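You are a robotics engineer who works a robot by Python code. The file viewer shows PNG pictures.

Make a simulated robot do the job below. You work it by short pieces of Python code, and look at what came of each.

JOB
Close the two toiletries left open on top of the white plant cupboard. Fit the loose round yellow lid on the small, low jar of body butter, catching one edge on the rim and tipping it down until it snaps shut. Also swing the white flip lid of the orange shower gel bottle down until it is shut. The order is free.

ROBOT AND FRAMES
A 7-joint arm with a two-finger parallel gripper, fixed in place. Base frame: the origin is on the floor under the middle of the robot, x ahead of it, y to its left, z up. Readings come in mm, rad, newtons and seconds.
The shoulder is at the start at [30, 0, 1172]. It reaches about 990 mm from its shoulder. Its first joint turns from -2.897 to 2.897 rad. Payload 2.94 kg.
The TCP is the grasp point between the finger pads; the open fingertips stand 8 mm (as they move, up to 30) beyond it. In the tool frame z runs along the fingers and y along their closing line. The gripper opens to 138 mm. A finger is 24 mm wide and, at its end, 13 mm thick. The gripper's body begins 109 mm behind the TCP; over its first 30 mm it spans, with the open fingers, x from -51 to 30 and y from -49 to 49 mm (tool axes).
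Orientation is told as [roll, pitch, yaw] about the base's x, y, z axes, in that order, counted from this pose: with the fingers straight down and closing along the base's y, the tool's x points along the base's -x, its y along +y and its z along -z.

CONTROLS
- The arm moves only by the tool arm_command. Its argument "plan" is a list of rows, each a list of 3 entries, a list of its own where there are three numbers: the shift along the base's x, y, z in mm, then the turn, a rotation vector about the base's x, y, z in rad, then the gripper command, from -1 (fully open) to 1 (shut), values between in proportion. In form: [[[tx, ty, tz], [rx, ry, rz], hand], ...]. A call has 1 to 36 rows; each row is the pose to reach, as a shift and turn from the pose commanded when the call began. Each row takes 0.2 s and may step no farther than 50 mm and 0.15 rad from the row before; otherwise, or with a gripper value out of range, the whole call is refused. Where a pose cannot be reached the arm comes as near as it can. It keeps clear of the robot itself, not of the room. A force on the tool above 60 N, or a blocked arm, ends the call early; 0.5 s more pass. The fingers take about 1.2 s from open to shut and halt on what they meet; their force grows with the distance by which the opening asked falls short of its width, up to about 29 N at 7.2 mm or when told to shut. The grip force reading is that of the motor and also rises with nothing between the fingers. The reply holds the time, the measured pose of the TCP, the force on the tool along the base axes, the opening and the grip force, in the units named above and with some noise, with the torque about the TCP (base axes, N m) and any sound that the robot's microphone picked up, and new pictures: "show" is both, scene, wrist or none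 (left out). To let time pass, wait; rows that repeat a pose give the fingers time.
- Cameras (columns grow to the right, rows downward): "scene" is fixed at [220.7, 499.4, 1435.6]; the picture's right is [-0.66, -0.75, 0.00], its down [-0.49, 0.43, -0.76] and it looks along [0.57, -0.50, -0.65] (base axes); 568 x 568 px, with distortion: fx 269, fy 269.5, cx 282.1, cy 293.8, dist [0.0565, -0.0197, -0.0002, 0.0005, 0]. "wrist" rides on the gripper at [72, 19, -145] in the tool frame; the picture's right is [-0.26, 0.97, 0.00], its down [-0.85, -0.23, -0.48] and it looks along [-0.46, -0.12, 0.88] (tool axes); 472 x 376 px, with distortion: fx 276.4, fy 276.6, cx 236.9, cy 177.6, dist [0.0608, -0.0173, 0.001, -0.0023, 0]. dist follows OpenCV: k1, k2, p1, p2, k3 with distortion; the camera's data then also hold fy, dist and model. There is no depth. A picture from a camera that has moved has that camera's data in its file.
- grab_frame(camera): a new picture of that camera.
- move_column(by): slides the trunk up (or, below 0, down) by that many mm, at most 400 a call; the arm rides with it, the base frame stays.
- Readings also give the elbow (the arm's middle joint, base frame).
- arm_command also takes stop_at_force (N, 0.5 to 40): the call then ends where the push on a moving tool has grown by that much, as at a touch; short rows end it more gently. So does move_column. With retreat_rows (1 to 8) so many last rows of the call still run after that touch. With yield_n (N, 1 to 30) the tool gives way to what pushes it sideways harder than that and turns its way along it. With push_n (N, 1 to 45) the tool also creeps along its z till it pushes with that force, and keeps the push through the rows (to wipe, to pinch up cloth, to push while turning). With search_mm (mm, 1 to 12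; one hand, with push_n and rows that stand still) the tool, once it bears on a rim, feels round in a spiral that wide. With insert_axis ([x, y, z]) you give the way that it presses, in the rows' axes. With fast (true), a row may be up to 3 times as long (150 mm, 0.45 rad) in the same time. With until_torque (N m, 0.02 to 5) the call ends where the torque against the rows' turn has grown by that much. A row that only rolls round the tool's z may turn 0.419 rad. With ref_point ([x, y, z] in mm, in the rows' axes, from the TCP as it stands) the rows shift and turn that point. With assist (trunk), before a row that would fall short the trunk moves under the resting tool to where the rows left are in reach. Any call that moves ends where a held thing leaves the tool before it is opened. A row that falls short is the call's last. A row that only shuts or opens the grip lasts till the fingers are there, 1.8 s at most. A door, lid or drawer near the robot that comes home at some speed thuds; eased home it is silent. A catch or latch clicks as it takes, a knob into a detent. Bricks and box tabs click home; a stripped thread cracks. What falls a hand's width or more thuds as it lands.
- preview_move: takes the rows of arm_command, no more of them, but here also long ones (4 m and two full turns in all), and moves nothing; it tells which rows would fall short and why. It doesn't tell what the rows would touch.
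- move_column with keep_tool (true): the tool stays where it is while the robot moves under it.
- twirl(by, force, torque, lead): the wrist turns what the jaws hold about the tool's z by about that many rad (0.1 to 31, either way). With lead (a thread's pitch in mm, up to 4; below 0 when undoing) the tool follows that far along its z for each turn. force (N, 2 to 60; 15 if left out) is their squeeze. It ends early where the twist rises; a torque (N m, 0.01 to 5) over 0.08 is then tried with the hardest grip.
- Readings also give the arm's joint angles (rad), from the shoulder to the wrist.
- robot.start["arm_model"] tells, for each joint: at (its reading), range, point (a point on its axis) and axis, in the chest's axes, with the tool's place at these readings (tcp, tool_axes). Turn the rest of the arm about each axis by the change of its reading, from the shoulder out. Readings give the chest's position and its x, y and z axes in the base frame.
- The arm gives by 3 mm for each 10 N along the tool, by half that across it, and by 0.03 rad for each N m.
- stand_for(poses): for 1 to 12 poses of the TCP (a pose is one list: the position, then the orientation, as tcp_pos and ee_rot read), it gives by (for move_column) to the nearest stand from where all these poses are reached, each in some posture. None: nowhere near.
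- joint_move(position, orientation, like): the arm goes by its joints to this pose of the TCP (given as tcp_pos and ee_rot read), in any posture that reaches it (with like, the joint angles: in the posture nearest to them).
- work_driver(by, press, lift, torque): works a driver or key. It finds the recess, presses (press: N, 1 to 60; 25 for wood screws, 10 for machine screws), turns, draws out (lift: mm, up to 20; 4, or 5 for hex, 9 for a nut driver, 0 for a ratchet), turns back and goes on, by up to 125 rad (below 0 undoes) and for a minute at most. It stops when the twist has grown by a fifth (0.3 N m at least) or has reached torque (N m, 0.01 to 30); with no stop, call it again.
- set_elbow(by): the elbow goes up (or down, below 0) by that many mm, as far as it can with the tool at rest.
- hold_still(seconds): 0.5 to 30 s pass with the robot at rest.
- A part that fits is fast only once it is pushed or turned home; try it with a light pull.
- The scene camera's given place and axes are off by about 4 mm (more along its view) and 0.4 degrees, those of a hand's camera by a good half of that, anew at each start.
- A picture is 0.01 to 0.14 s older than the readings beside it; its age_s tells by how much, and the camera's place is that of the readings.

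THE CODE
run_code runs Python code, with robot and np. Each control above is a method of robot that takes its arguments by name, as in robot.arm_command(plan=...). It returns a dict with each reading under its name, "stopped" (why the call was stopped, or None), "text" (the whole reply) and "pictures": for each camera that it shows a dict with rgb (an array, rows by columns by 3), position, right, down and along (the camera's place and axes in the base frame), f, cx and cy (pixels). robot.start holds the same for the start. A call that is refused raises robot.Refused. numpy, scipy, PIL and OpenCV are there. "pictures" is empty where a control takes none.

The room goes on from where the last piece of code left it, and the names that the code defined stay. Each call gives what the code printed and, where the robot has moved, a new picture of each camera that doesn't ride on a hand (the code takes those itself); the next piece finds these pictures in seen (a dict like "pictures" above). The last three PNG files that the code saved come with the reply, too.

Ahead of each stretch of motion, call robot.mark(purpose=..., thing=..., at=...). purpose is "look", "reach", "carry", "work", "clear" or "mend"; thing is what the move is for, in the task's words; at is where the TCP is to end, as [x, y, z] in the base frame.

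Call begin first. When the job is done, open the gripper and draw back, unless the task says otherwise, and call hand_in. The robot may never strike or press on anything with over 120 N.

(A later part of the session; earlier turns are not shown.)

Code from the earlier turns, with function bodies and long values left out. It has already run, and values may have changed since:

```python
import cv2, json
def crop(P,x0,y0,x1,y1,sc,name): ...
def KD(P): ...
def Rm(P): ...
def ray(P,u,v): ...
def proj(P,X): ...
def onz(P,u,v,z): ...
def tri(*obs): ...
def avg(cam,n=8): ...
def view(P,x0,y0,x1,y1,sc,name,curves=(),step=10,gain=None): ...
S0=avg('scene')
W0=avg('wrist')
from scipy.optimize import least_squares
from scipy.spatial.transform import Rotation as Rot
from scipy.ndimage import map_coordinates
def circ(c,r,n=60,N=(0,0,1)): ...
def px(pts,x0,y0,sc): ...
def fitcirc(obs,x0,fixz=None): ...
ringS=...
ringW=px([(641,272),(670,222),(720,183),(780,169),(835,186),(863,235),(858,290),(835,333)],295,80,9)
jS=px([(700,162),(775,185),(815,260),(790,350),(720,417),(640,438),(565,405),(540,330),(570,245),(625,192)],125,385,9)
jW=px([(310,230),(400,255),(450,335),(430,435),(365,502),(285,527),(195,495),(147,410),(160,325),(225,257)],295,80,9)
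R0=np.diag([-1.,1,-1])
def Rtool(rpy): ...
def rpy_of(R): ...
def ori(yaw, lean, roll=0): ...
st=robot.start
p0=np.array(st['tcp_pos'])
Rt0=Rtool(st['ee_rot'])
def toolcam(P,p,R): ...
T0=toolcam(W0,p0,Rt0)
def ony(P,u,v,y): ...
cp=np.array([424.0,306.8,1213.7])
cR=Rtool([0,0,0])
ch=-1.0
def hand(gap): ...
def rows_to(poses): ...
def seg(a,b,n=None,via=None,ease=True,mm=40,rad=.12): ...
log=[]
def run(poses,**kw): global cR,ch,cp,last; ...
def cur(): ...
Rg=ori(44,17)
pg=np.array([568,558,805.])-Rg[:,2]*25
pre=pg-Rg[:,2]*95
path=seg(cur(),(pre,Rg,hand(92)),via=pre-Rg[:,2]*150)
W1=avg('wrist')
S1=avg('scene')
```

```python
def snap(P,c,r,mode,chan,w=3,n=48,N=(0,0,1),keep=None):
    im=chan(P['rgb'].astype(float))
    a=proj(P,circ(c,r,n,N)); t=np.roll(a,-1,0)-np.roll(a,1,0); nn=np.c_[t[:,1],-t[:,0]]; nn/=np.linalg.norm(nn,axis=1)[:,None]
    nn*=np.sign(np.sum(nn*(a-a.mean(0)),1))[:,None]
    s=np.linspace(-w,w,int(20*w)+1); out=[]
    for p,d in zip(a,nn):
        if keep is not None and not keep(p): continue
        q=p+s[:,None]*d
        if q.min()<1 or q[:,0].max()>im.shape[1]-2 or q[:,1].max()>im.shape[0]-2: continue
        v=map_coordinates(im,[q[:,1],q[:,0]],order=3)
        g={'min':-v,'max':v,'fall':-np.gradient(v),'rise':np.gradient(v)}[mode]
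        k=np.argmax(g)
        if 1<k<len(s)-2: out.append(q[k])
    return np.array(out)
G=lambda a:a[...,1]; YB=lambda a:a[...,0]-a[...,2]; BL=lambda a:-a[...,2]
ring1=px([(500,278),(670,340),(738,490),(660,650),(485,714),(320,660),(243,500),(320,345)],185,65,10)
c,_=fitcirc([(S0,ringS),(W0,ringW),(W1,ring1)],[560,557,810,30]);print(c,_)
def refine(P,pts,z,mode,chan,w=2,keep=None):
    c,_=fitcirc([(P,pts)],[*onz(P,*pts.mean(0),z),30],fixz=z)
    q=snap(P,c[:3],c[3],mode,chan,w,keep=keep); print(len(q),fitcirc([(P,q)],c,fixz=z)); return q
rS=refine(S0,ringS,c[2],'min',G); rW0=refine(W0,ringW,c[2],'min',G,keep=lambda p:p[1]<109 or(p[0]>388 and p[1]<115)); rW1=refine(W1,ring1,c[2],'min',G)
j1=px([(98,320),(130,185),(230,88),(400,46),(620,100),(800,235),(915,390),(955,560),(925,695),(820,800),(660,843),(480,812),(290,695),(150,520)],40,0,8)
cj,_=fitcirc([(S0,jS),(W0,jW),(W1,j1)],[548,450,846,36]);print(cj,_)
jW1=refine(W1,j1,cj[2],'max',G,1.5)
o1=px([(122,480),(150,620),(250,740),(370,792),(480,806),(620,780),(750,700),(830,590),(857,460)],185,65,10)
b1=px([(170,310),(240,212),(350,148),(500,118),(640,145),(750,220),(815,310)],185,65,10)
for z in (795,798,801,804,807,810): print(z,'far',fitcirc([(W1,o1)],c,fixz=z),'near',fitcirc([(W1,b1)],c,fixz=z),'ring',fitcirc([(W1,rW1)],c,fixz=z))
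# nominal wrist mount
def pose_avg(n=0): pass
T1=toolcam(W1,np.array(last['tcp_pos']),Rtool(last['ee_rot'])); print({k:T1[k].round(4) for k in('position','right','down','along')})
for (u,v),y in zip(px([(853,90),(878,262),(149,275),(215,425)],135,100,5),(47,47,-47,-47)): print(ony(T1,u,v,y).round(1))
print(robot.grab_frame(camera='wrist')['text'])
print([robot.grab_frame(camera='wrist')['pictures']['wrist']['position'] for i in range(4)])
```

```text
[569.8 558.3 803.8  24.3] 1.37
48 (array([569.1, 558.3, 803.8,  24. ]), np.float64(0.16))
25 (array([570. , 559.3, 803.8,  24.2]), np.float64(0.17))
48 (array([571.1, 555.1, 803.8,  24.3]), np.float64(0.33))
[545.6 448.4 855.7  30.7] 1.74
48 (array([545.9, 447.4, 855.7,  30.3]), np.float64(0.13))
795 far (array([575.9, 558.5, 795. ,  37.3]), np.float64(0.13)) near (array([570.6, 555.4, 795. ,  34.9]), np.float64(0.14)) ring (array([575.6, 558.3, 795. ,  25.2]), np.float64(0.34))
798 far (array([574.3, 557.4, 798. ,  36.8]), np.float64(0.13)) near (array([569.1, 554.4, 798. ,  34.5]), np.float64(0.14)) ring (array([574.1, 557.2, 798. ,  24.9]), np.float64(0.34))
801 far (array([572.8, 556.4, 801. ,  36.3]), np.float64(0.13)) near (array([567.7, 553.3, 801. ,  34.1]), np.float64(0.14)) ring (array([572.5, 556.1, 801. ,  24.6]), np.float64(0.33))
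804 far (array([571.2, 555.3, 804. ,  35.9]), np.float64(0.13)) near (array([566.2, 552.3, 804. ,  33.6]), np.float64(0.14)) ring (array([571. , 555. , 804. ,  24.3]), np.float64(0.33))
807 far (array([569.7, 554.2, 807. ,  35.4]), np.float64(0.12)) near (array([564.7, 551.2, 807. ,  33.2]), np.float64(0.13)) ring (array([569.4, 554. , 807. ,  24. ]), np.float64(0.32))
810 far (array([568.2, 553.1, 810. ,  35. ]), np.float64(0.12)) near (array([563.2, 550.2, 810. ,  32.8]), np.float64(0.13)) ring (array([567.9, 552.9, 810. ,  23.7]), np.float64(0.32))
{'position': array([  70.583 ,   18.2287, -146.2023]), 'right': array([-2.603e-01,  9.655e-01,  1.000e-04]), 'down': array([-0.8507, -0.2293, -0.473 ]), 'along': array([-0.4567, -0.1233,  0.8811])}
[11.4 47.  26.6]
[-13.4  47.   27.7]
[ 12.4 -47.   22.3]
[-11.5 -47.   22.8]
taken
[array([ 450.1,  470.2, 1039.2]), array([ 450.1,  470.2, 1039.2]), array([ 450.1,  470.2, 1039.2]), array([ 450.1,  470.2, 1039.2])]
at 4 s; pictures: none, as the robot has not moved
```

```python
def adj(P,d):
    R=Rm(P); Q=dict(P); Q['position']=np.array(P['position'])+R.T@d[:3]
    R2=Rot.from_rotvec(d[3:6]/1000).as_matrix()@R
    Q['right'],Q['down'],Q['along']=R2; return Q
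view(W0,295,90,355,150,14,'a.png',curves=[circ([545.9,447.4,855.7],30.3),circ([549.5,450.7,845.5],31.5)],gain=(100,230))
view(S0,175,392,230,450,14,'b.png',curves=[circ([545.9,447.4,855.7],30.3),circ([549.5,450.7,845.5],31.5)],gain=(100,230))
for z in (840,845,850,855): print(z,fitcirc([(W1,jW1)],cj,fixz=z),fitcirc([(W0,jW)],cj,fixz=z),fitcirc([(S0,jS)],cj,fixz=z))
X=np.array([onz(W1,u,v,804) for u,v in rW1]); print((np.hypot(X[:,0]-571,X[:,1]-555)).round(1))
view(S1,100,380,230,490,8,'c.png')
```

```text
840 (array([554.1, 445.4, 840. ,  32.9]), np.float64(0.15)) (array([552.3, 452.5, 840. ,  32.2]), np.float64(0.64)) (array([551.7, 449.9, 840. ,  32.7]), np.float64(0.35))
845 (array([551.5, 446.1, 845. ,  32.1]), np.float64(0.14)) (array([550.3, 451.3, 845. ,  31.8]), np.float64(0.63)) (array([548.9, 450.3, 845. ,  32.4]), np.float64(0.34))
850 (array([548.9, 446.7, 850. ,  31.3]), np.float64(0.14)) (array([548.4, 450. , 850. ,  31.5]), np.float64(0.62)) (array([546.2, 450.7, 850. ,  32.1]), np.float64(0.34))
855 (array([546.3, 447.3, 855. ,  30.4]), np.float64(0.14)) (array([546.5, 448.8, 855. ,  31.2]), np.float64(0.62)) (array([543.4, 451.1, 855. ,  31.8]), np.float64(0.34))
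[24.  24.  24.1 24.3 24.2 24.3 23.9 24.1 24.5 24.4 24.4 24.4 24.4 24.1
 24.5 24.9 24.6 24.6 24.2 24.  24.  25.2 23.8 24.6 24.7 23.9 23.8 24.1
 24.1 23.5 24.2 24.5 24.6 23.8 24.3 24.5 24.  24.6 24.7 24.3 24.5 24.9
 23.9 24.  24.5 24.  24.3 24.2]
at 4 s; pictures: a.png, b.png, c.png
```

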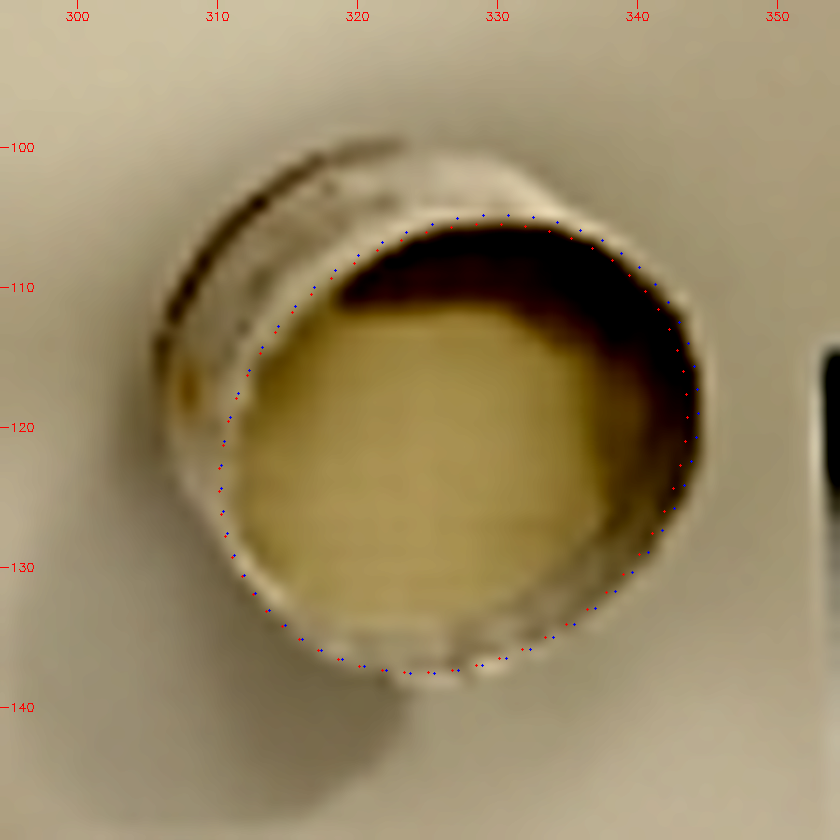

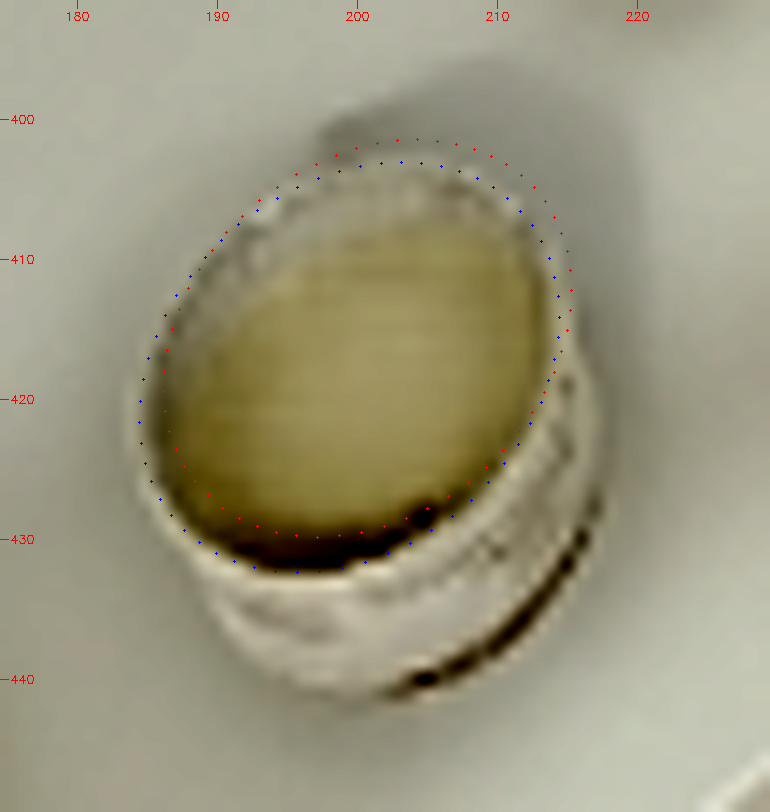

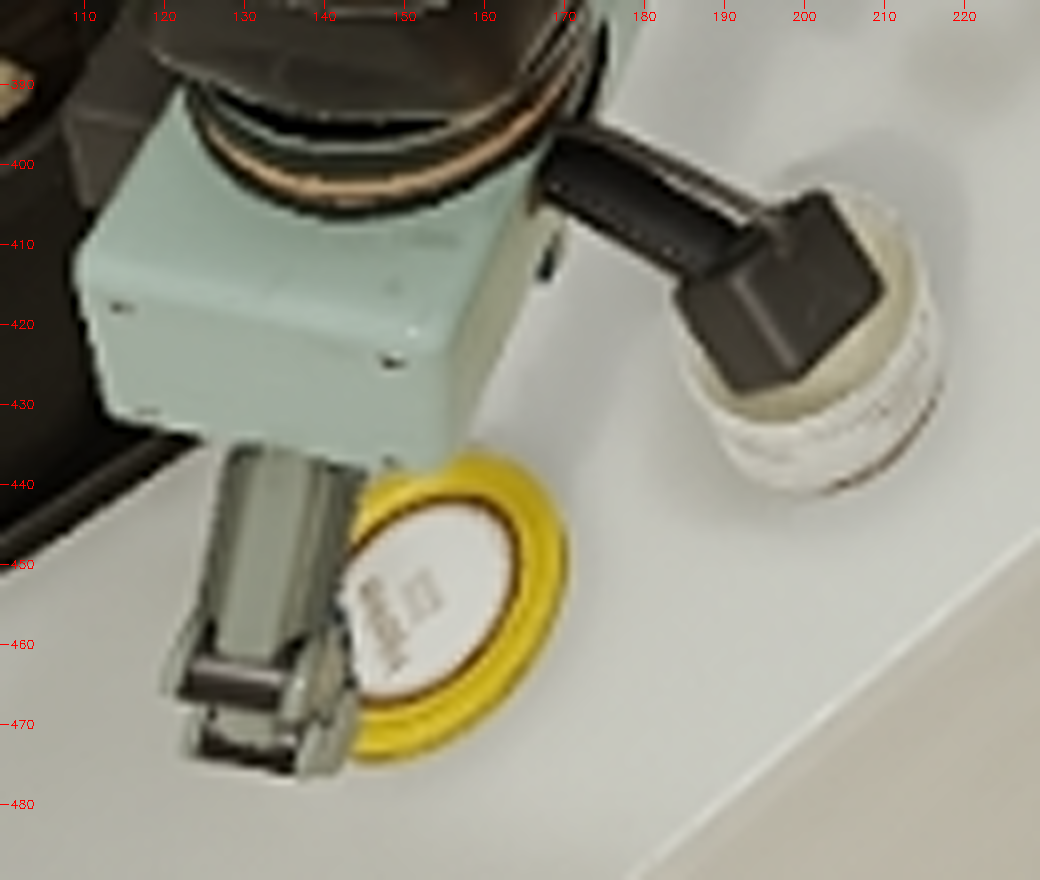

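```python
AM=robot.start['arm_model']
def fk(q,chest=(0.1,-0.1,1171.9)):
    p=np.array(AM['tcp'],float);R=np.array(AM['tool_axes'],float).T
    for i in range(6,-1,-1):
        a=np.array(AM['axis'][i],float);a/=np.linalg.norm(a);o=np.array(AM['point'][i])
        M=Rot.from_rotvec(a*(q[i]-AM['at'][i])).as_matrix(); p=o+M@(p-o);R=M@R
    return p+chest,R
ca,sa=np.cos(np.radians(15)),np.sin(np.radians(15)); tl=np.arcsin(.4752)
TN=dict(W0);TN['position']=np.array([71.8,19.2,-145.2]);TN['right']=np.array([-sa,ca,0]);TN['along']=np.array([-ca*np.sin(tl),-sa*np.sin(tl),np.cos(tl)]);TN['down']=np.cross(TN['along'],TN['right'])
def pose_from_cam(P):
    R=Rm(P).T@Rm(TN); return P['position']-R@TN['position'],R
for P,r in((W0,robot.start),(W1,last)):
    p,R=pose_from_cam(P);print('cam',p.round(1),rpy_of(R).round(4))
    p,R=fk(r['joint angles']);print('fk ',p.round(1),rpy_of(R).round(4))
    print('tcp',r['tcp_pos'],r['ee_rot'])
def wcam(P,p,R,d):
    T=adj(TN,d);Q=dict(P);Q['position']=p+R@T['position']
    for k in('right','down','along'):Q[k]=R@T[k]
    return Q
def bestpose(P,r):
    L=[pose_from_cam(P),fk(r['joint angles'],r['chest position']),(np.array(r['tcp_pos']),Rtool(r['ee_rot']))]
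    return np.mean([l[0] for l in L],0),Rot.from_matrix([l[1] for l in L]).mean().as_matrix()
B0=bestpose(W0,robot.start);B1=bestpose(W1,last)
def cres(P,pts,c):
    a=proj(P,circ(c[:3],c[3],180)); out=[]
    d=np.linalg.norm(pts[:,None]-a[None],axis=2);k=d.argmin(1)
    t=a[(k+1)%180]-a[k-1];t/=np.linalg.norm(t,axis=1)[:,None];e=pts-a[k]
    return e[:,0]*t[:,1]-e[:,1]*t[:,0]
def cres(P,pts,c):
    K,D=KD(P);u=cv2.undistortPoints(pts.reshape(-1,1,2).astype(float),K,D).reshape(-1,2)
    d=np.c_[u,np.ones(len(u))]@Rm(P);s=(c[2]-P['position'][2])/d[:,2];X=P['position']+d*s[:,None]
    return (np.hypot(X[:,0]-c[0],X[:,1]-c[1])-c[3])*P['f']/s
f0=np.array([(353.5,114.5),(356,154),(122.3,173.8),(139.5,205)]);f1=px([(853,90),(878,262),(149,275),(215,425)],135,100,5)
def fing(y,z,w=12): return np.array([(w,y,z),(-w,y,z),(w,-y,z),(-w,-y,z)])
def F(x):
    dw,ds,cr,cjj=x[:6],x[6:12],x[12:16],x[16:20]
    e0,e1=x[24:30],x[30:36]
    pe=lambda B,e:(B[0]+e[:3],Rot.from_rotvec(e[3:]/1000).as_matrix()@B[1])
    A=wcam(W0,*pe(B0,e0),dw);B=wcam(W1,*pe(B1,e1),dw);S=adj(S0,ds);T=adj(TN,dw)
    r=[dw/np.array([1.5,1.5,2,3,3,3]),ds/np.array([3,3,5,5,5,5]),e0/np.array([.4]*3+[1]*3),e1/np.array([.4]*3+[1]*3)]
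    for P,pts,c,s in[(S,rS,cr,.15),(A,rW0,cr,.2),(B,rW1,cr,.15),(S,jS,cjj,.25),(A,jW,cjj,.3),(B,jW1,cjj,.1)]:
        r.append(cres(P,pts,c)/s/np.sqrt(len(pts)/3))
    r.append(((proj(T,fing(69+x[22],x[20],x[23]))-f0)/.6).ravel());r.append(((proj(T,fing(46+x[22],x[21],x[23]))-f1)/.6).ravel())
    r.append([(x[20]-8)/.7,x[22]/1.,(x[23]-12)/.3])
    return np.concatenate(r)
x0=np.r_[np.zeros(12),570,556,805,24,549,448,848,31.5,8,24,0,12,np.zeros(12)]
s=least_squares(F,x0,diff_step=None,x_scale=1.);sd=np.sqrt(np.diag(np.linalg.inv(s.jac.T@s.jac)))
np.set_printoptions(suppress=True,linewidth=150)
print(s.cost);print(s.x[:24].round(1));print(sd[:24].round(1)); xs=s.x
```

```text
cam [ 424.8  307.7 1212.9] [-0.0006 -0.001  -0.0027]
fk  [ 424.   306.4 1213.5] [-0.0001  0.0007 -0.    ]
tcp [424.3, 306.5, 1213.1] [-0.002, 0.002, 0.0]
cam [543.2 532.9 920.8] [ 0.003  -0.2926  0.7604]
fk  [543.4 532.5 920.1] [ 0.0027 -0.2934  0.7619]
tcp [542.1, 533.2, 919.8] [0.002, -0.295, 0.762]
24.099411084877183
[  0.2   0.5   2.    2.9   2.3  -3.4  -0.9  -0.3   6.6  -0.9  -0.2  -1.2 570.3 554.5 807.8  23.8 551.3 447.7 846.6  31.6   7.8  24.1   0.5  12. ]
[0.4 0.5 1.1 1.8 1.9 1.5 2.3 2.4 3.7 3.5 3.6 3.1 1.6 1.2 2.9 0.3 1.1 0.6 1.9 0.2 0.7 0.9 0.4 0.1]
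at 4 s; pictures: none, as the robot has not moved
```

```python
r1=last
pg=np.array([570.3,554.5,803.5])-Rg@np.array([4,0,26.])
print(pg)
r=run(seg(cur(),(pg-Rg[:,2]*16,Rg,hand(79)),n=6))
W2=avg('wrist');S2=avg('scene');B2=bestpose(W2,r);print(B2[0],rpy_of(B2[1]))
view(W2,0,0,472,376,2,'a.png',step=50)
view(wcam(W2,*B2,xs[:6]),150,70,330,215,6,'b.png',curves=[circ(xs[12:15],xs[15])])
```

```text
[567.58345259 551.87666066 829.53341047]
time_s: 5.2
tcp_pos: [564.3, 546.8, 845.2]
ee_rot: [0.002, -0.297, 0.762]
ft_force: [0.3, -0.2, -0.1]
wrist_torque: [0.0, 0.01, -0.05]
finger_gap: 78.5
finger_force: 0.0
joint angles: [-0.813, 1.318, -0.035, 0.71, 0.033, 0.819, 0.026]
elbow: [276.7, 258.5, 1230.2]
joints allow a turn about the tool's z of: [3.142, -3.316]
trunk travel left (down, up): [-392.0, 61.0]
chest position: [-0.0, -0.2, 1171.9]
chest axes: [[1.0, 0.0, 0.0001], [0.0, 1.0, 0.0001], [-0.0001, -0.0001, 1.0]]
cmd [564.2 548.6 844.8] [-0.    -0.297  0.768]
[564.74429107 547.52051376 845.29194198] [ 0.00352504 -0.29660856  0.76146541]
at 5 s; pictures: scene, a.png, b.png
```

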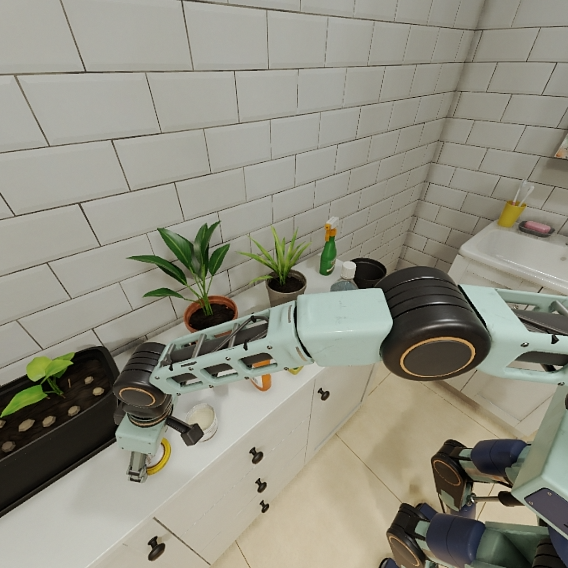

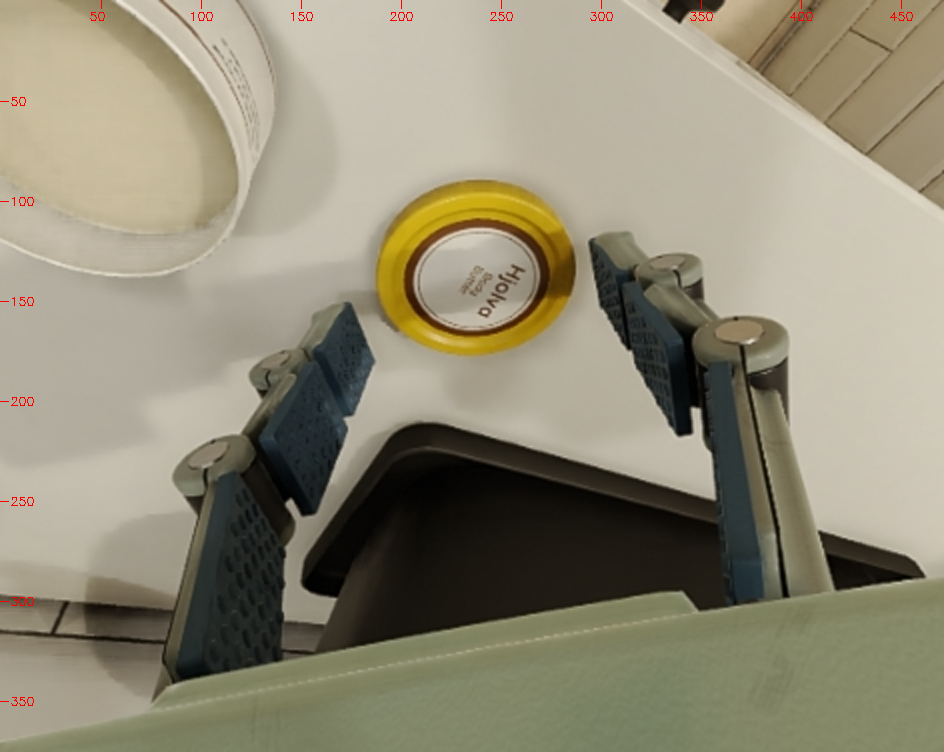

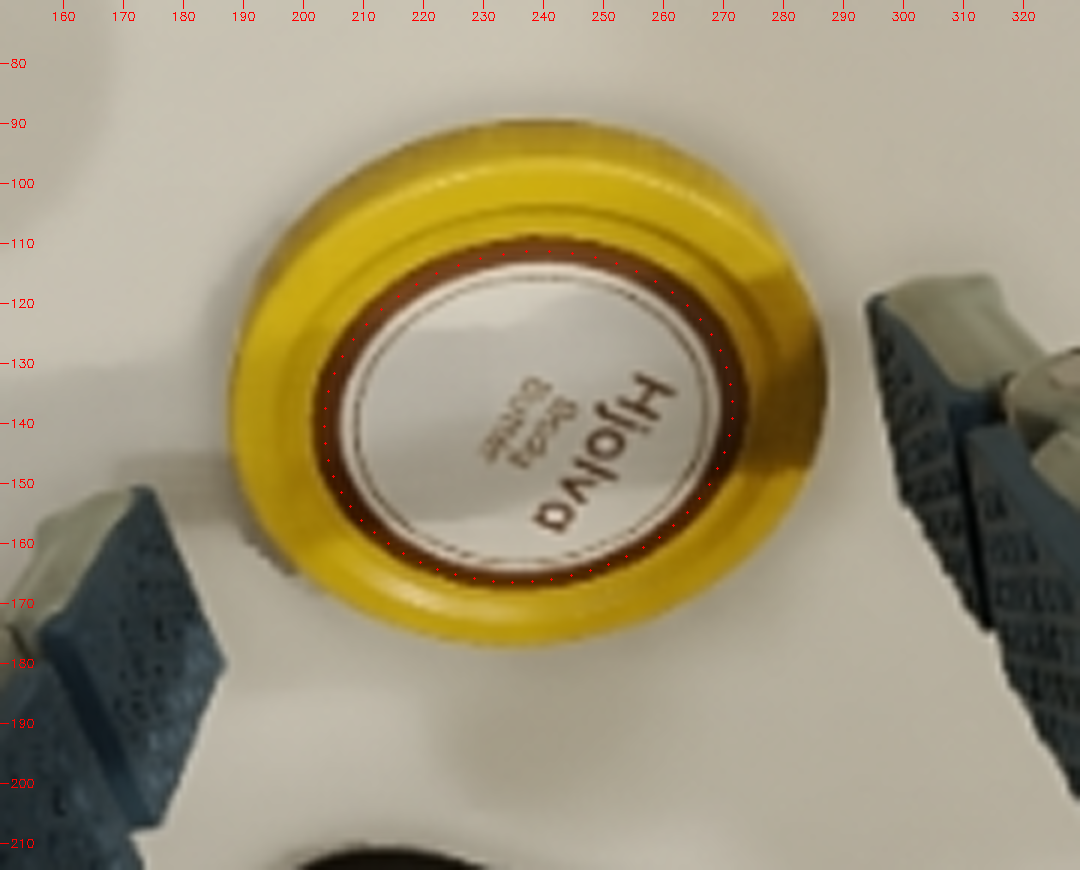

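```python
LG=lambda a:np.log(a[...,1]+10)
def ringpts(Q,c,N=(0,0,1),r=23.8,w=2.,keep=None):
    return snap(Q,c,r-1.45,'fall',G,w,N=N,keep=keep),snap(Q,c,r+1.45,'rise',G,w,N=N,keep=keep)
Q1=wcam(W1,*B1,xs[:6]);Q2=wcam(W2,*B2,xs[:6])
i1,o1_=ringpts(Q1,xs[12:15]);i2,o2_=ringpts(Q2,xs[12:15])
jW2=snap(Q2,xs[16:19],xs[19],'max',G,3,n=72)
f2=px([(866,300),(900,497),(152,487),(228,664)],150,70,6)
pe=lambda B,e:(B[0]+e[:3],Rot.from_rotvec(e[3:]/1000).as_matrix()@B[1])
def F(x):
    dw,ds,cr,cjj=x[:6],x[6:12],x[12:16],x[16:20]
    e0,e1,e2=x[25:31],x[31:37],x[37:43]
    A=wcam(W0,*pe(B0,e0),dw);B=wcam(W1,*pe(B1,e1),dw);C=wcam(W2,*pe(B2,e2),dw);S=adj(S0,ds);T=adj(TN,dw)
    se=np.array([.35]*3+[1]*3)
    r=[dw/np.array([1.5,1.5,2,3,3,3]),ds/np.array([3,3,5,5,5,5]),e0/se,e1/se,e2/se]
    ci=cr-[0,0,0,x[24]];co=cr+[0,0,0,x[24]]
    for P,pts,c,s in[(S,rS,cr,.15),(A,rW0,cr,.2),(B,i1,ci,.07),(B,o1_,co,.07),(C,i2,ci,.07),(C,o2_,co,.07),(S,jS,cjj+[0,0,0,.5],.3),(A,jW,cjj,.35),(B,jW1,cjj,.15),(C,jW2,cjj,.3)]:
        r.append(cres(P,pts,c)/s/np.sqrt(len(pts)/3))
    for g,z,ff in((69,x[20],f0),(46,x[21],f1),(39.4,x[43],f2)): r.append(((proj(T,fing(g+x[22],z,x[23]))-ff)/.6).ravel())
    r.append([(x[20]-8)/.7,x[22]/1.,(x[23]-12)/.3])
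    return np.concatenate(r)
s=least_squares(F,np.r_[xs[:24],1.45,np.zeros(18),26.5],loss='soft_l1');sd=np.sqrt(np.diag(np.linalg.inv(s.jac.T@s.jac)))
print(s.cost);print(s.x.round(1));print(sd[:25].round(1)); xs=s.x
dw=xs[:6];Q2=wcam(W2,*pe(B2,xs[37:43]),dw);lc=xs[12:15]
far=snap(Q2,lc-[0,0,3],34.8,'fall',YB,4,keep=lambda p:p[1]>140);near=snap(Q2,lc-[0,0,9],34.8,'fall',YB,4,keep=lambda p:p[1]<120)
for pts in(far,near):
    q=least_squares(lambda y:cres(Q2,pts,np.r_[lc[:2],y]),[803,35]);print(q.x,np.std(q.fun))
view(Q2,0,0,160,150,6,'a.png',curves=[circ(xs[16:19],xs[19],120),circ(np.r_[xs[16:18],q.x[0]],xs[19],120)])
print(B2[1].T@(lc-B2[0]))
```

```text
34.1194850206503
[  0.2   0.6   2.    1.9   2.7  -4.   -0.4  -0.8   4.5  -1.7  -0.2  -0.7 570.5 554.8 806.9  23.9 550.4 447.7 847.9  31.4   7.9  24.3   0.5  11.9
   1.6   0.1  -0.1  -0.   -0.2  -0.3  -0.3  -0.2   0.1   0.1   0.3   0.1   0.2   0.1  -0.   -0.1  -0.4  -0.   -0.1  27.1]
[0.4 0.5 1.2 1.6 1.8 1.7 2.2 2.4 3.9 3.9 3.7 3.3 1.  0.8 1.6 0.2 1.  0.5 1.5 0.2 0.7 1.  0.4 0.2 0. ]
[807.64498335  34.56623005] 0.11463975780387536
[798.38284594  34.16550714] 0.604288141447896
[ 2.41432458  1.12303055 39.4179585 ]
at 5 s; pictures: a.png
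```

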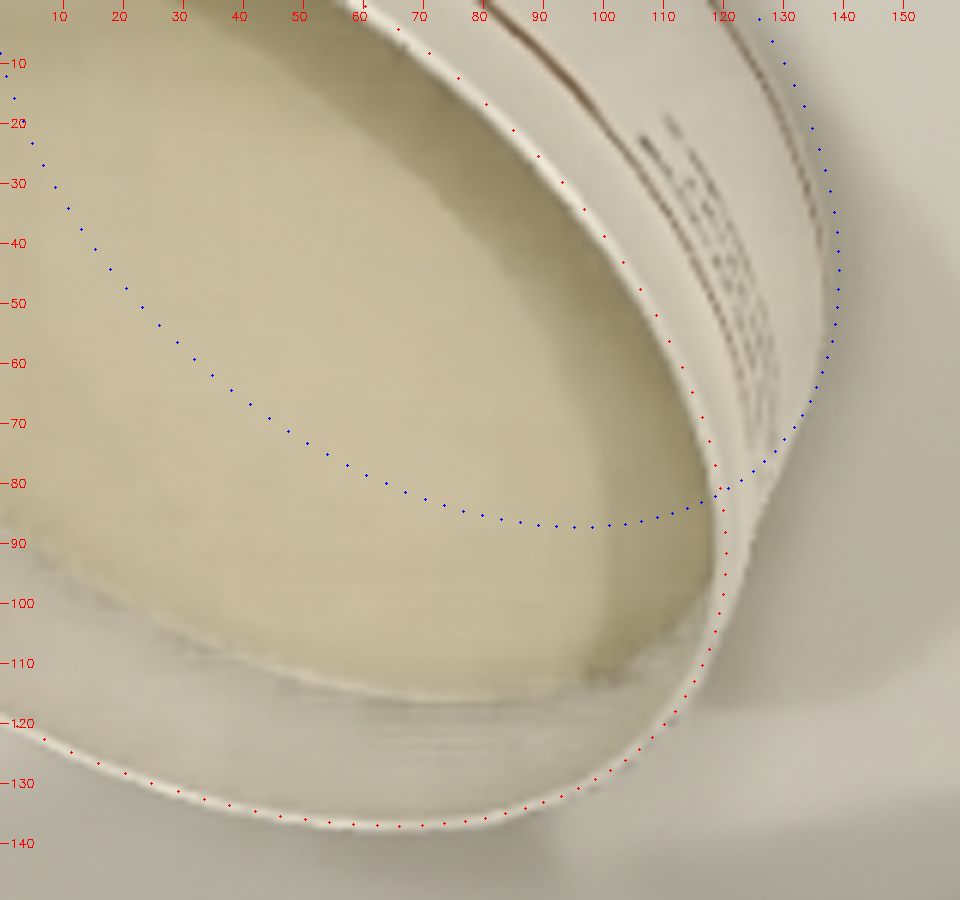

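```python
off=B2[0]-cp
tg=np.array([lc[0],lc[1],804.5])-Rg@np.array([4.5,0,26.]);tg[2]=830.7;print(tg,off)
r=run(seg(cur(),(tg-off,Rg,hand(79)),n=5),stop_at_force=4)
if not r['stopped']:
    r=run([(cp.copy(),Rg,hand(70)),(cp.copy(),Rg,hand(61))])
W3=avg('wrist');B3=bestpose(W3,r);print(B3[0],rpy_of(B3[1]))
view(wcam(W3,*B3,dw),150,70,330,215,6,'b.png',curves=[circ(xs[12:15],xs[15])])
```

```text
[568.16804122 552.49813625 830.7       ] [ 0.52587214 -1.10657167  0.45765541]
time_s: 6.5
tcp_pos: [569.4, 554.7, 832.3]
ee_rot: [0.002, -0.297, 0.762]
ft_force: [-0.1, -0.3, -0.2]
wrist_torque: [0.03, 0.02, 0.02]
finger_gap: 78.5
finger_force: 0.0
joint angles: [-0.813, 1.386, -0.035, 0.613, 0.031, 0.85, 0.031]
elbow: [277.3, 261.9, 1204.2]
joints allow a turn about the tool's z of: [3.142, -3.142]
trunk travel left (down, up): [-392.0, 61.0]
chest position: [0.1, 0.0, 1171.9]
chest axes: [[1.0, 0.0, -0.0001], [0.0, 1.0, -0.0001], [0.0001, 0.0001, 1.0]]
cmd [567.6 553.6 830.2] [-0.    -0.297  0.768]
time_s: 7.5
tcp_pos: [569.4, 554.6, 832.6]
ee_rot: [0.004, -0.295, 0.771]
ft_force: [0.5, -0.1, -0.1]
mean force: [-0.1, -0.31, 0.24]
wrist_torque: [0.03, 0.01, 0.02]
finger_gap: 72.2
finger_force: 26.8
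joint angles: [-0.812, 1.386, -0.031, 0.613, 0.031, 0.85, 0.021]
elbow: [280.4, 258.4, 1201.6]
joints allow a turn about the tool's z of: [3.142, -3.142]
trunk travel left (down, up): [-392.0, 61.0]
chest position: [0.1, -0.1, 1171.9]
chest axes: [[1.0, 0.0, 0.0], [0.0, 1.0, 0.0], [0.0, 0.0, 1.0]]
cmd [567.6 553.6 830.2] [-0.    -0.297  0.768]
[568.22812878 554.16419291 831.31316192] [ 0.00350819 -0.29471846  0.77061181]
at 8 s; pictures: scene, b.png
```

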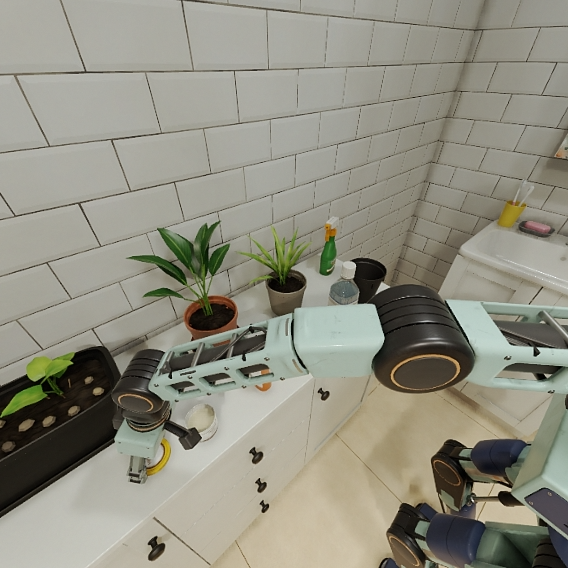

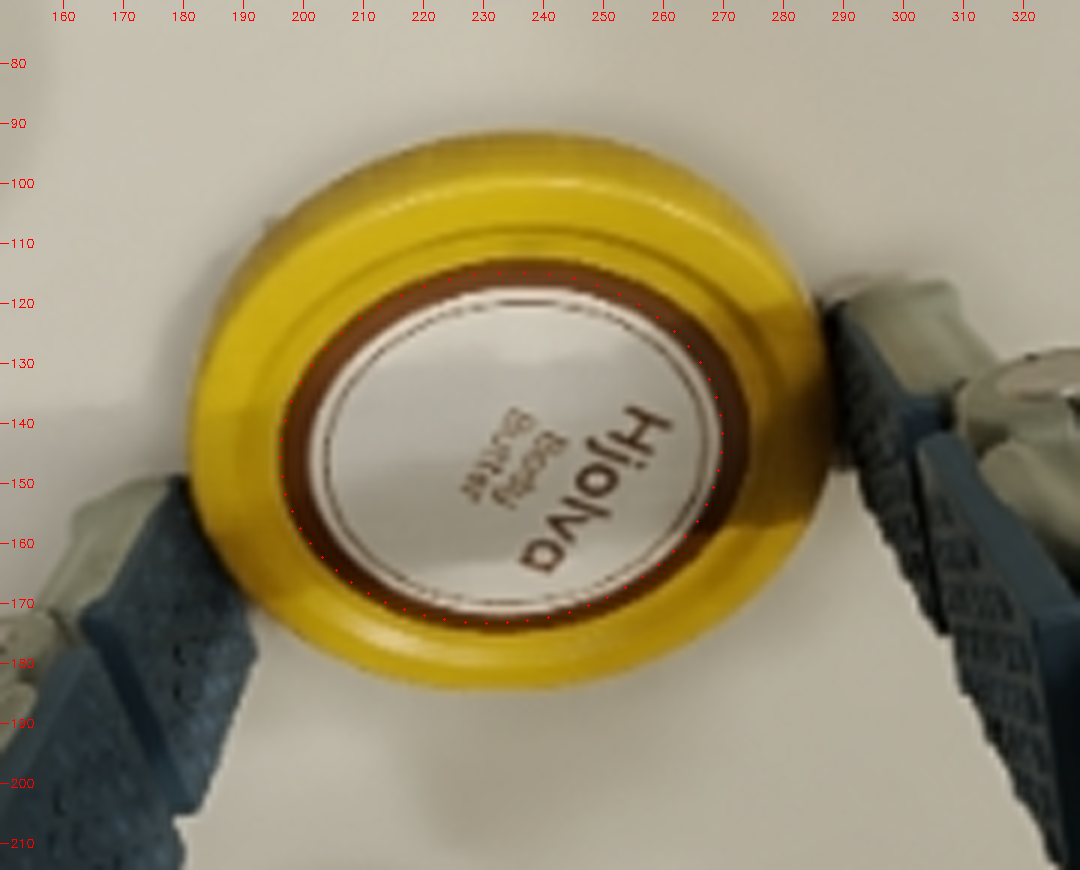

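```python
TC=adj(TN,dw)
def withimg(T,P): Q=dict(T);Q['rgb']=P['rgb'];return Q
def cres3(P,pts,c,N,rr):
    K,D=KD(P);u=cv2.undistortPoints(pts.reshape(-1,1,2).astype(float),K,D).reshape(-1,2)
    d=np.c_[u,np.ones(len(u))]@Rm(P);s=((c-P['position'])@N)/(d@N);X=P['position']+d*s[:,None]
    return (np.linalg.norm(X-c,axis=1)-rr)*P['f']/s
RR,RWd=xs[15],xs[24]
def lidfit(Q,c,N,w=3,keep=None):
    c=np.array(c,float);N=np.array(N,float)
    for ww in (w,2,1.5):
        a,b=ringpts(Q,c,N,RR,ww,keep)
        nn=lambda y:(lambda n:n/np.linalg.norm(n))(N+[y[3],y[4],0])
        q=least_squares(lambda y:np.r_[cres3(Q,a,y[:3],nn(y),RR-RWd),cres3(Q,b,y[:3],nn(y),RR+RWd)],np.r_[c,0,0],loss='soft_l1',f_scale=.2)
        c,N=q.x[:3],nn(q.x)
    return c,N,np.std(q.fun)
Q3=withimg(TC,W3)
c3,N3,e=lidfit(Q3,B3[1].T@(lc-B3[0]),B3[1].T@[0,0,1.]);print(c3,N3,e,B3[1]@N3,B3[0]+B3[1]@c3)
print(fk(r['joint angles'])[0],pose_from_cam(W3)[0])
view(Q3,265,100,325,165,14,'a.png',curves=[fing(36.1,28.3),circ(c3-N3*7.5,36,120,N3),circ(c3,36,120,N3)],gain=(0,180))
view(Q3,155,130,215,195,14,'b.png',curves=[fing(36.1,28.3),circ(c3-N3*7.5,36,120,N3),circ(c3,36,120,N3)],gain=(0,180))
view(Q3,170,80,300,195,8,'c.png',curves=[fing(36.1,28.3),circ(c3-N3*7.5,35,120,N3),circ(c3,35,120,N3)])
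```

```text
[ 4.54193844  0.05755996 24.11696654] [-0.2912919   0.00149804 -0.95663305] 0.13472336474228974 [ 0.00191063 -0.00073468  0.9999979 ] [570.03693155 556.11842557 806.91705977]
[566.95575788 553.70760065 829.80309703] [568.32862845 554.18497809 831.53638874]
at 8 s; pictures: a.png, b.png, c.png
```

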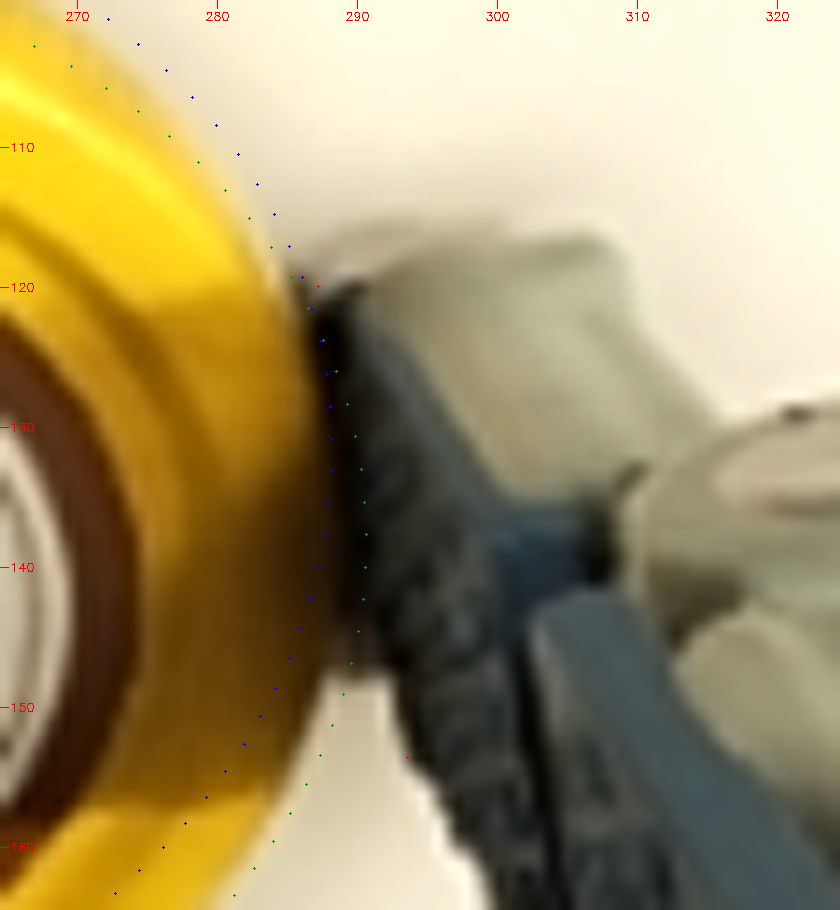

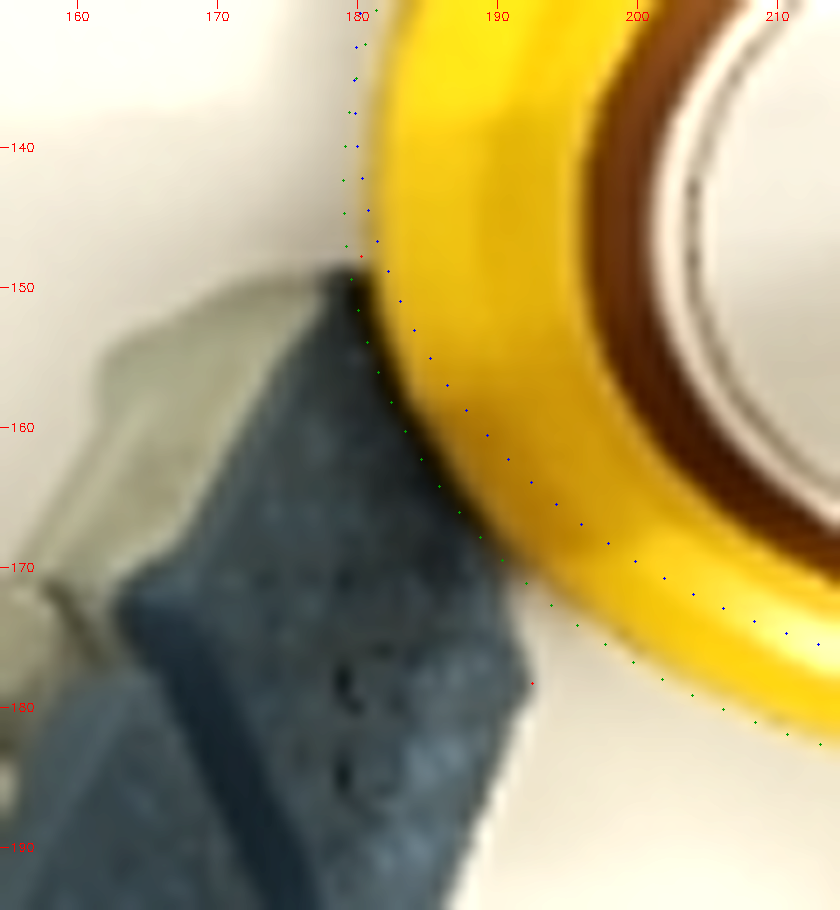

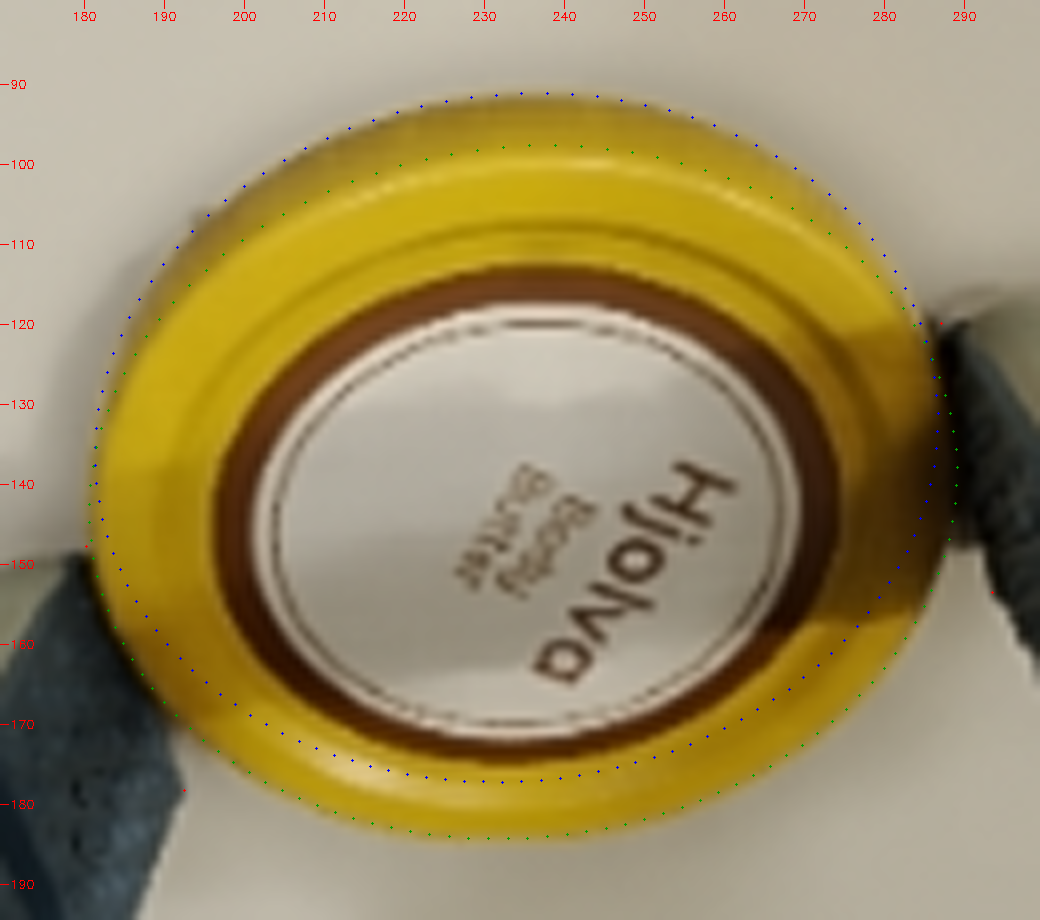

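```python
print('leaf',tri((S0,143,296),(W0,366,289)))
J=xs[16:19].copy(); out=np.array([np.cos(np.radians(44)),np.sin(np.radians(44)),0]); side=np.array([-out[1],out[0],0]); up=np.array([0,0,1.])
Rc=ori(44,4)
pa=J+out*2+up*(9+17)-Rc@c3
a=cur(); lift=a[0]+np.array([-12,-14,88.])
path=[]
n=11
for i in range(1,n+1):
    t=i/n;s_=t*t*(3-2*t)
    c1=a[0]+[-8,-8,70];c2=a[0]+[-10,-25,85]
    p=(1-s_)**3*a[0]+3*s_*(1-s_)**2*c1+3*s_*s_*(1-s_)*c2+s_**3*pa
    k=np.clip((a[0][1]-p[1])/(a[0][1]-pa[1]),0,1)
    path.append((p,ori(44,17-13*k),ch))
for p,R,h in path: L=p+R@c3; print(p.round(),round(np.hypot(*(L-J)[:2])),round(L[2]-J[2]))
pv=robot.preview_move(plan=rows_to(path))['text'];print(pv)
if 'every row' in pv:
    robot.mark(purpose='carry',thing='round yellow lid',at=[float(x) for x in pa-up*17])
    r=run(path)
    W4=avg('wrist');S4=avg('scene');B4=bestpose(W4,r);print(B4[0],rpy_of(B4[1]))
    c4,N4,e=lidfit(withimg(TC,W4),c3,N3);print(c4,N4,e)
    view(W4,0,0,472,376,2,'a.png',step=50)
    view(wcam(W4,*B4,dw),150,40,330,205,6,'b.png',curves=[circ(J,xs[19])])
```

```text
leaf (array([ 767.9,  430.7, 1042.4]), [1.6, 1.6])
[567. 553. 835.] 109 -37
[566. 551. 847.] 107 -25
[564. 548. 863.] 103 -9
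[562. 543. 879.] 97 7
[560. 534. 892.] 88 20
[558. 522. 901.] 75 28
[557. 506. 904.] 59 32
[556. 488. 904.] 40 32
[555. 470. 902.] 21 30
[554. 456. 899.] 7 27
[554. 451. 898.] 2 26
every row is in reach
time_s: 10.2
tcp_pos: [554.7, 450.5, 899.2]
ee_rot: [-0.001, -0.071, 0.77]
ft_force: [0.3, 0.4, 0.0]
wrist_torque: [0.01, -0.01, 0.02]
finger_gap: 72.2
finger_force: 26.8
joint angles: [-0.719, 1.141, -0.021, 0.878, 0.024, 1.051, -0.07]
elbow: [287.3, 224.4, 1291.2]
joints allow a turn about the tool's z of: [3.316, -3.142]
trunk travel left (down, up): [-392.0, 61.0]
chest position: [0.1, 0.0, 1171.9]
chest axes: [[1.0, 0.0, 0.0], [0.0, 1.0, -0.0001], [0.0, 0.0001, 1.0]]
cmd [553.9 451.  898.3] [-0.    -0.07   0.768]
[554.36193774 450.86479758 898.85414711] [-0.00214751 -0.07167746  0.76905031]
[ 4.58166097  0.06852889 24.00979369] [-0.29228583  0.00240347 -0.95632799] 0.11958087808695185
at 10 s; pictures: scene, a.png, b.png
```

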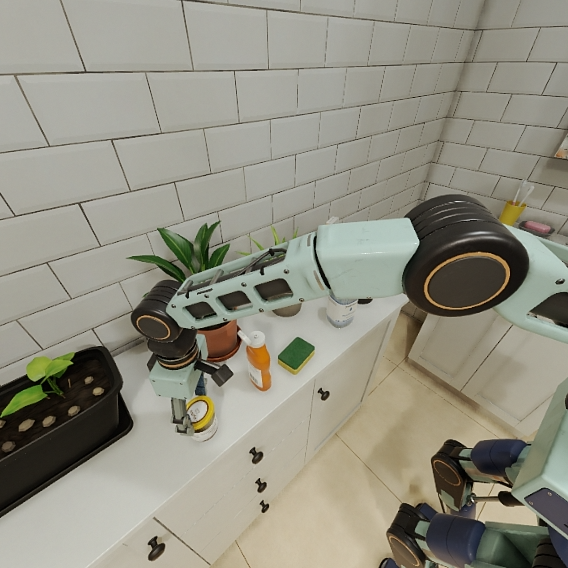

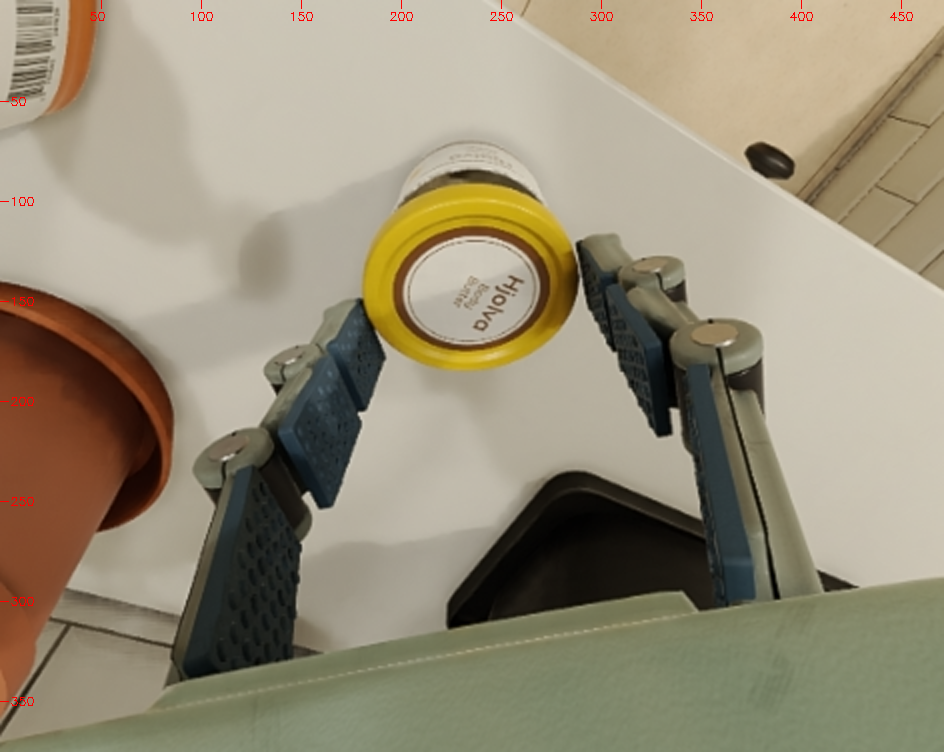

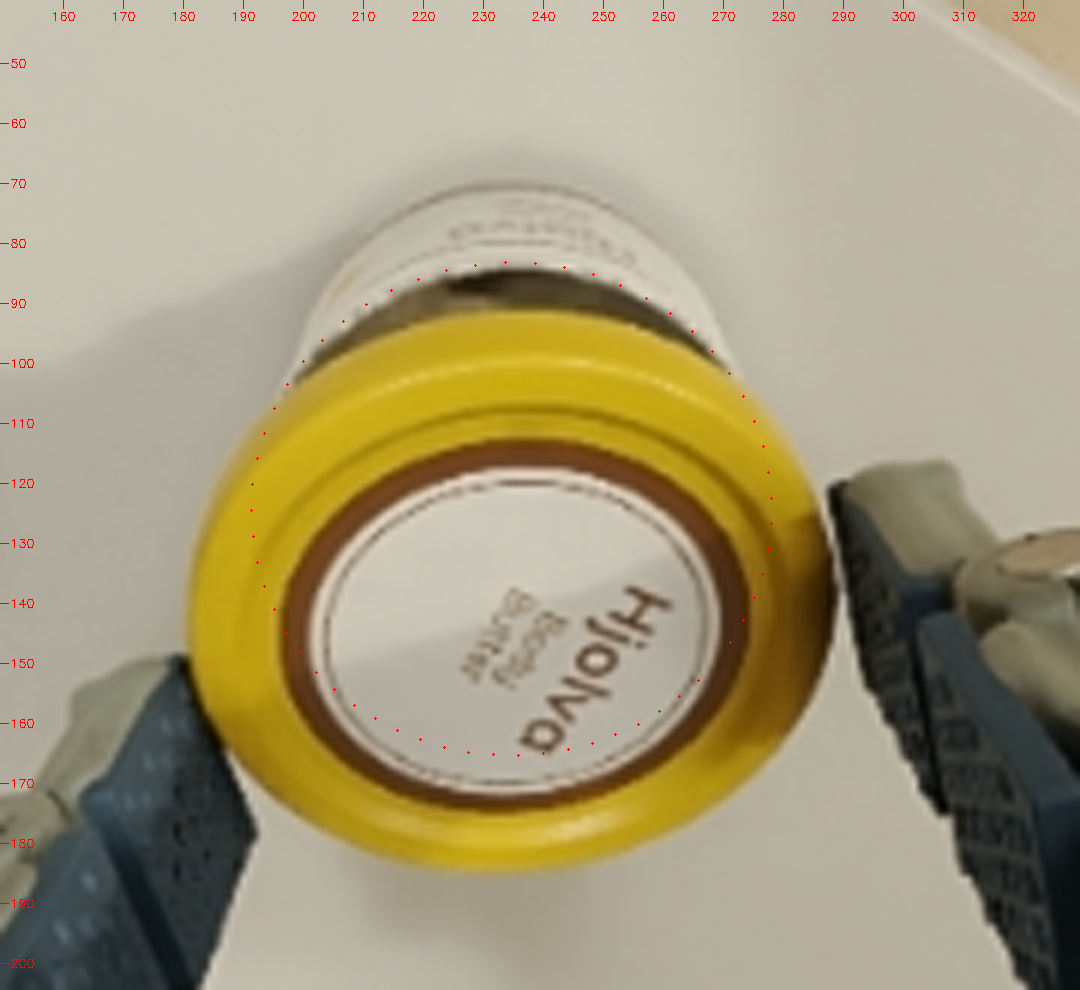

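```python
Q4=wcam(W4,*B4,dw)
e4=snap(Q4,J,30.7,'rise',G,2,n=120,keep=lambda p:p[1]<99)
q=least_squares(lambda y:cres(Q4,e4,np.r_[y[:2],J[2],y[2]]),[*J[:2],30.7]);print(q.x,np.std(q.fun))
q=least_squares(lambda y:cres(Q4,e4,np.r_[y[:2],J[2],30.7]),J[:2]);print(q.x,np.std(q.fun))
J4=np.r_[q.x,J[2]]
L4=B4[0]+B4[1]@c4; d=L4-J4; print('lid-jar',d@out,d@side,d[2])
Jc=cp+cR@c4-d   # jar rim centre in commanded coordinates
print(Jc)
def lidpose(tilt,o,h,s_=0):
    R=ori(44,17-tilt); return (Jc+out*o+side*s_+up*h-R@c4,R,ch)
if np.linalg.norm(J4-J)<1.5:
    robot.mark(purpose='work',thing='round yellow lid: catch its edge on the jar rim and tip it down',at=[float(x) for x in lidpose(0,0,1)[0]])
    r=run([lidpose(13,3.2,h) for h in (23,19,15.5,13,11,9.5,8.5,7.7,7)],stop_at_force=2)
    W5=avg('wrist');S5=avg('scene');B5=bestpose(W5,r);print(B5[0],rpy_of(B5[1]))
    c5,N5,e=lidfit(withimg(TC,W5),c4,N4);print(c5,N5,e)
    view(S5,165,380,235,450,12,'a.png')
    view(wcam(W5,*B5,dw),150,40,330,205,6,'b.png',curves=[circ(J4,xs[19]),circ(J4-[0,0,47],31)])
```

```text
[550.83757747 448.46960795  31.45025761] 0.21844187136754892
[550.11092541 448.06456185] 0.24882160556791025
lid-jar 2.1527104069259044 -0.924863676498234 26.68206093335334
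[549.59346169 448.23699734 847.31781082]
time_s: 12.8
tcp_pos: [553.8, 453.1, 879.8]
ee_rot: [-0.003, -0.073, 0.77]
ft_force: [0.2, 0.0, 0.9]
wrist_torque: [0.01, -0.04, 0.0]
finger_gap: 72.2
finger_force: 26.8
joint angles: [-0.721, 1.173, -0.021, 0.869, 0.023, 1.026, -0.068]
elbow: [288.8, 226.9, 1276.1]
joints allow a turn about the tool's z of: [3.316, -3.142]
trunk travel left (down, up): [-392.0, 61.0]
chest position: [0.1, -0.1, 1171.9]
chest axes: [[1.0, 0.0, 0.0], [0.0, 1.0, 0.0], [0.0, 0.0, 1.0]]
stopped in row 9: the force on the tool changed by as much as was asked; the commanded pose now lies on the row's line, as far along as the tool got
cmd [553.8 453.1 879.8] [-0.003 -0.073  0.77 ]
[553.90988563 452.79072999 879.86438038] [-0.00356047 -0.07389825  0.76856958]
[ 4.60842856  0.08071009 24.00686852] [-0.28441064  0.00247508 -0.95869936] 0.1385219553340485
at 13 s; pictures: scene, a.png, b.png
```

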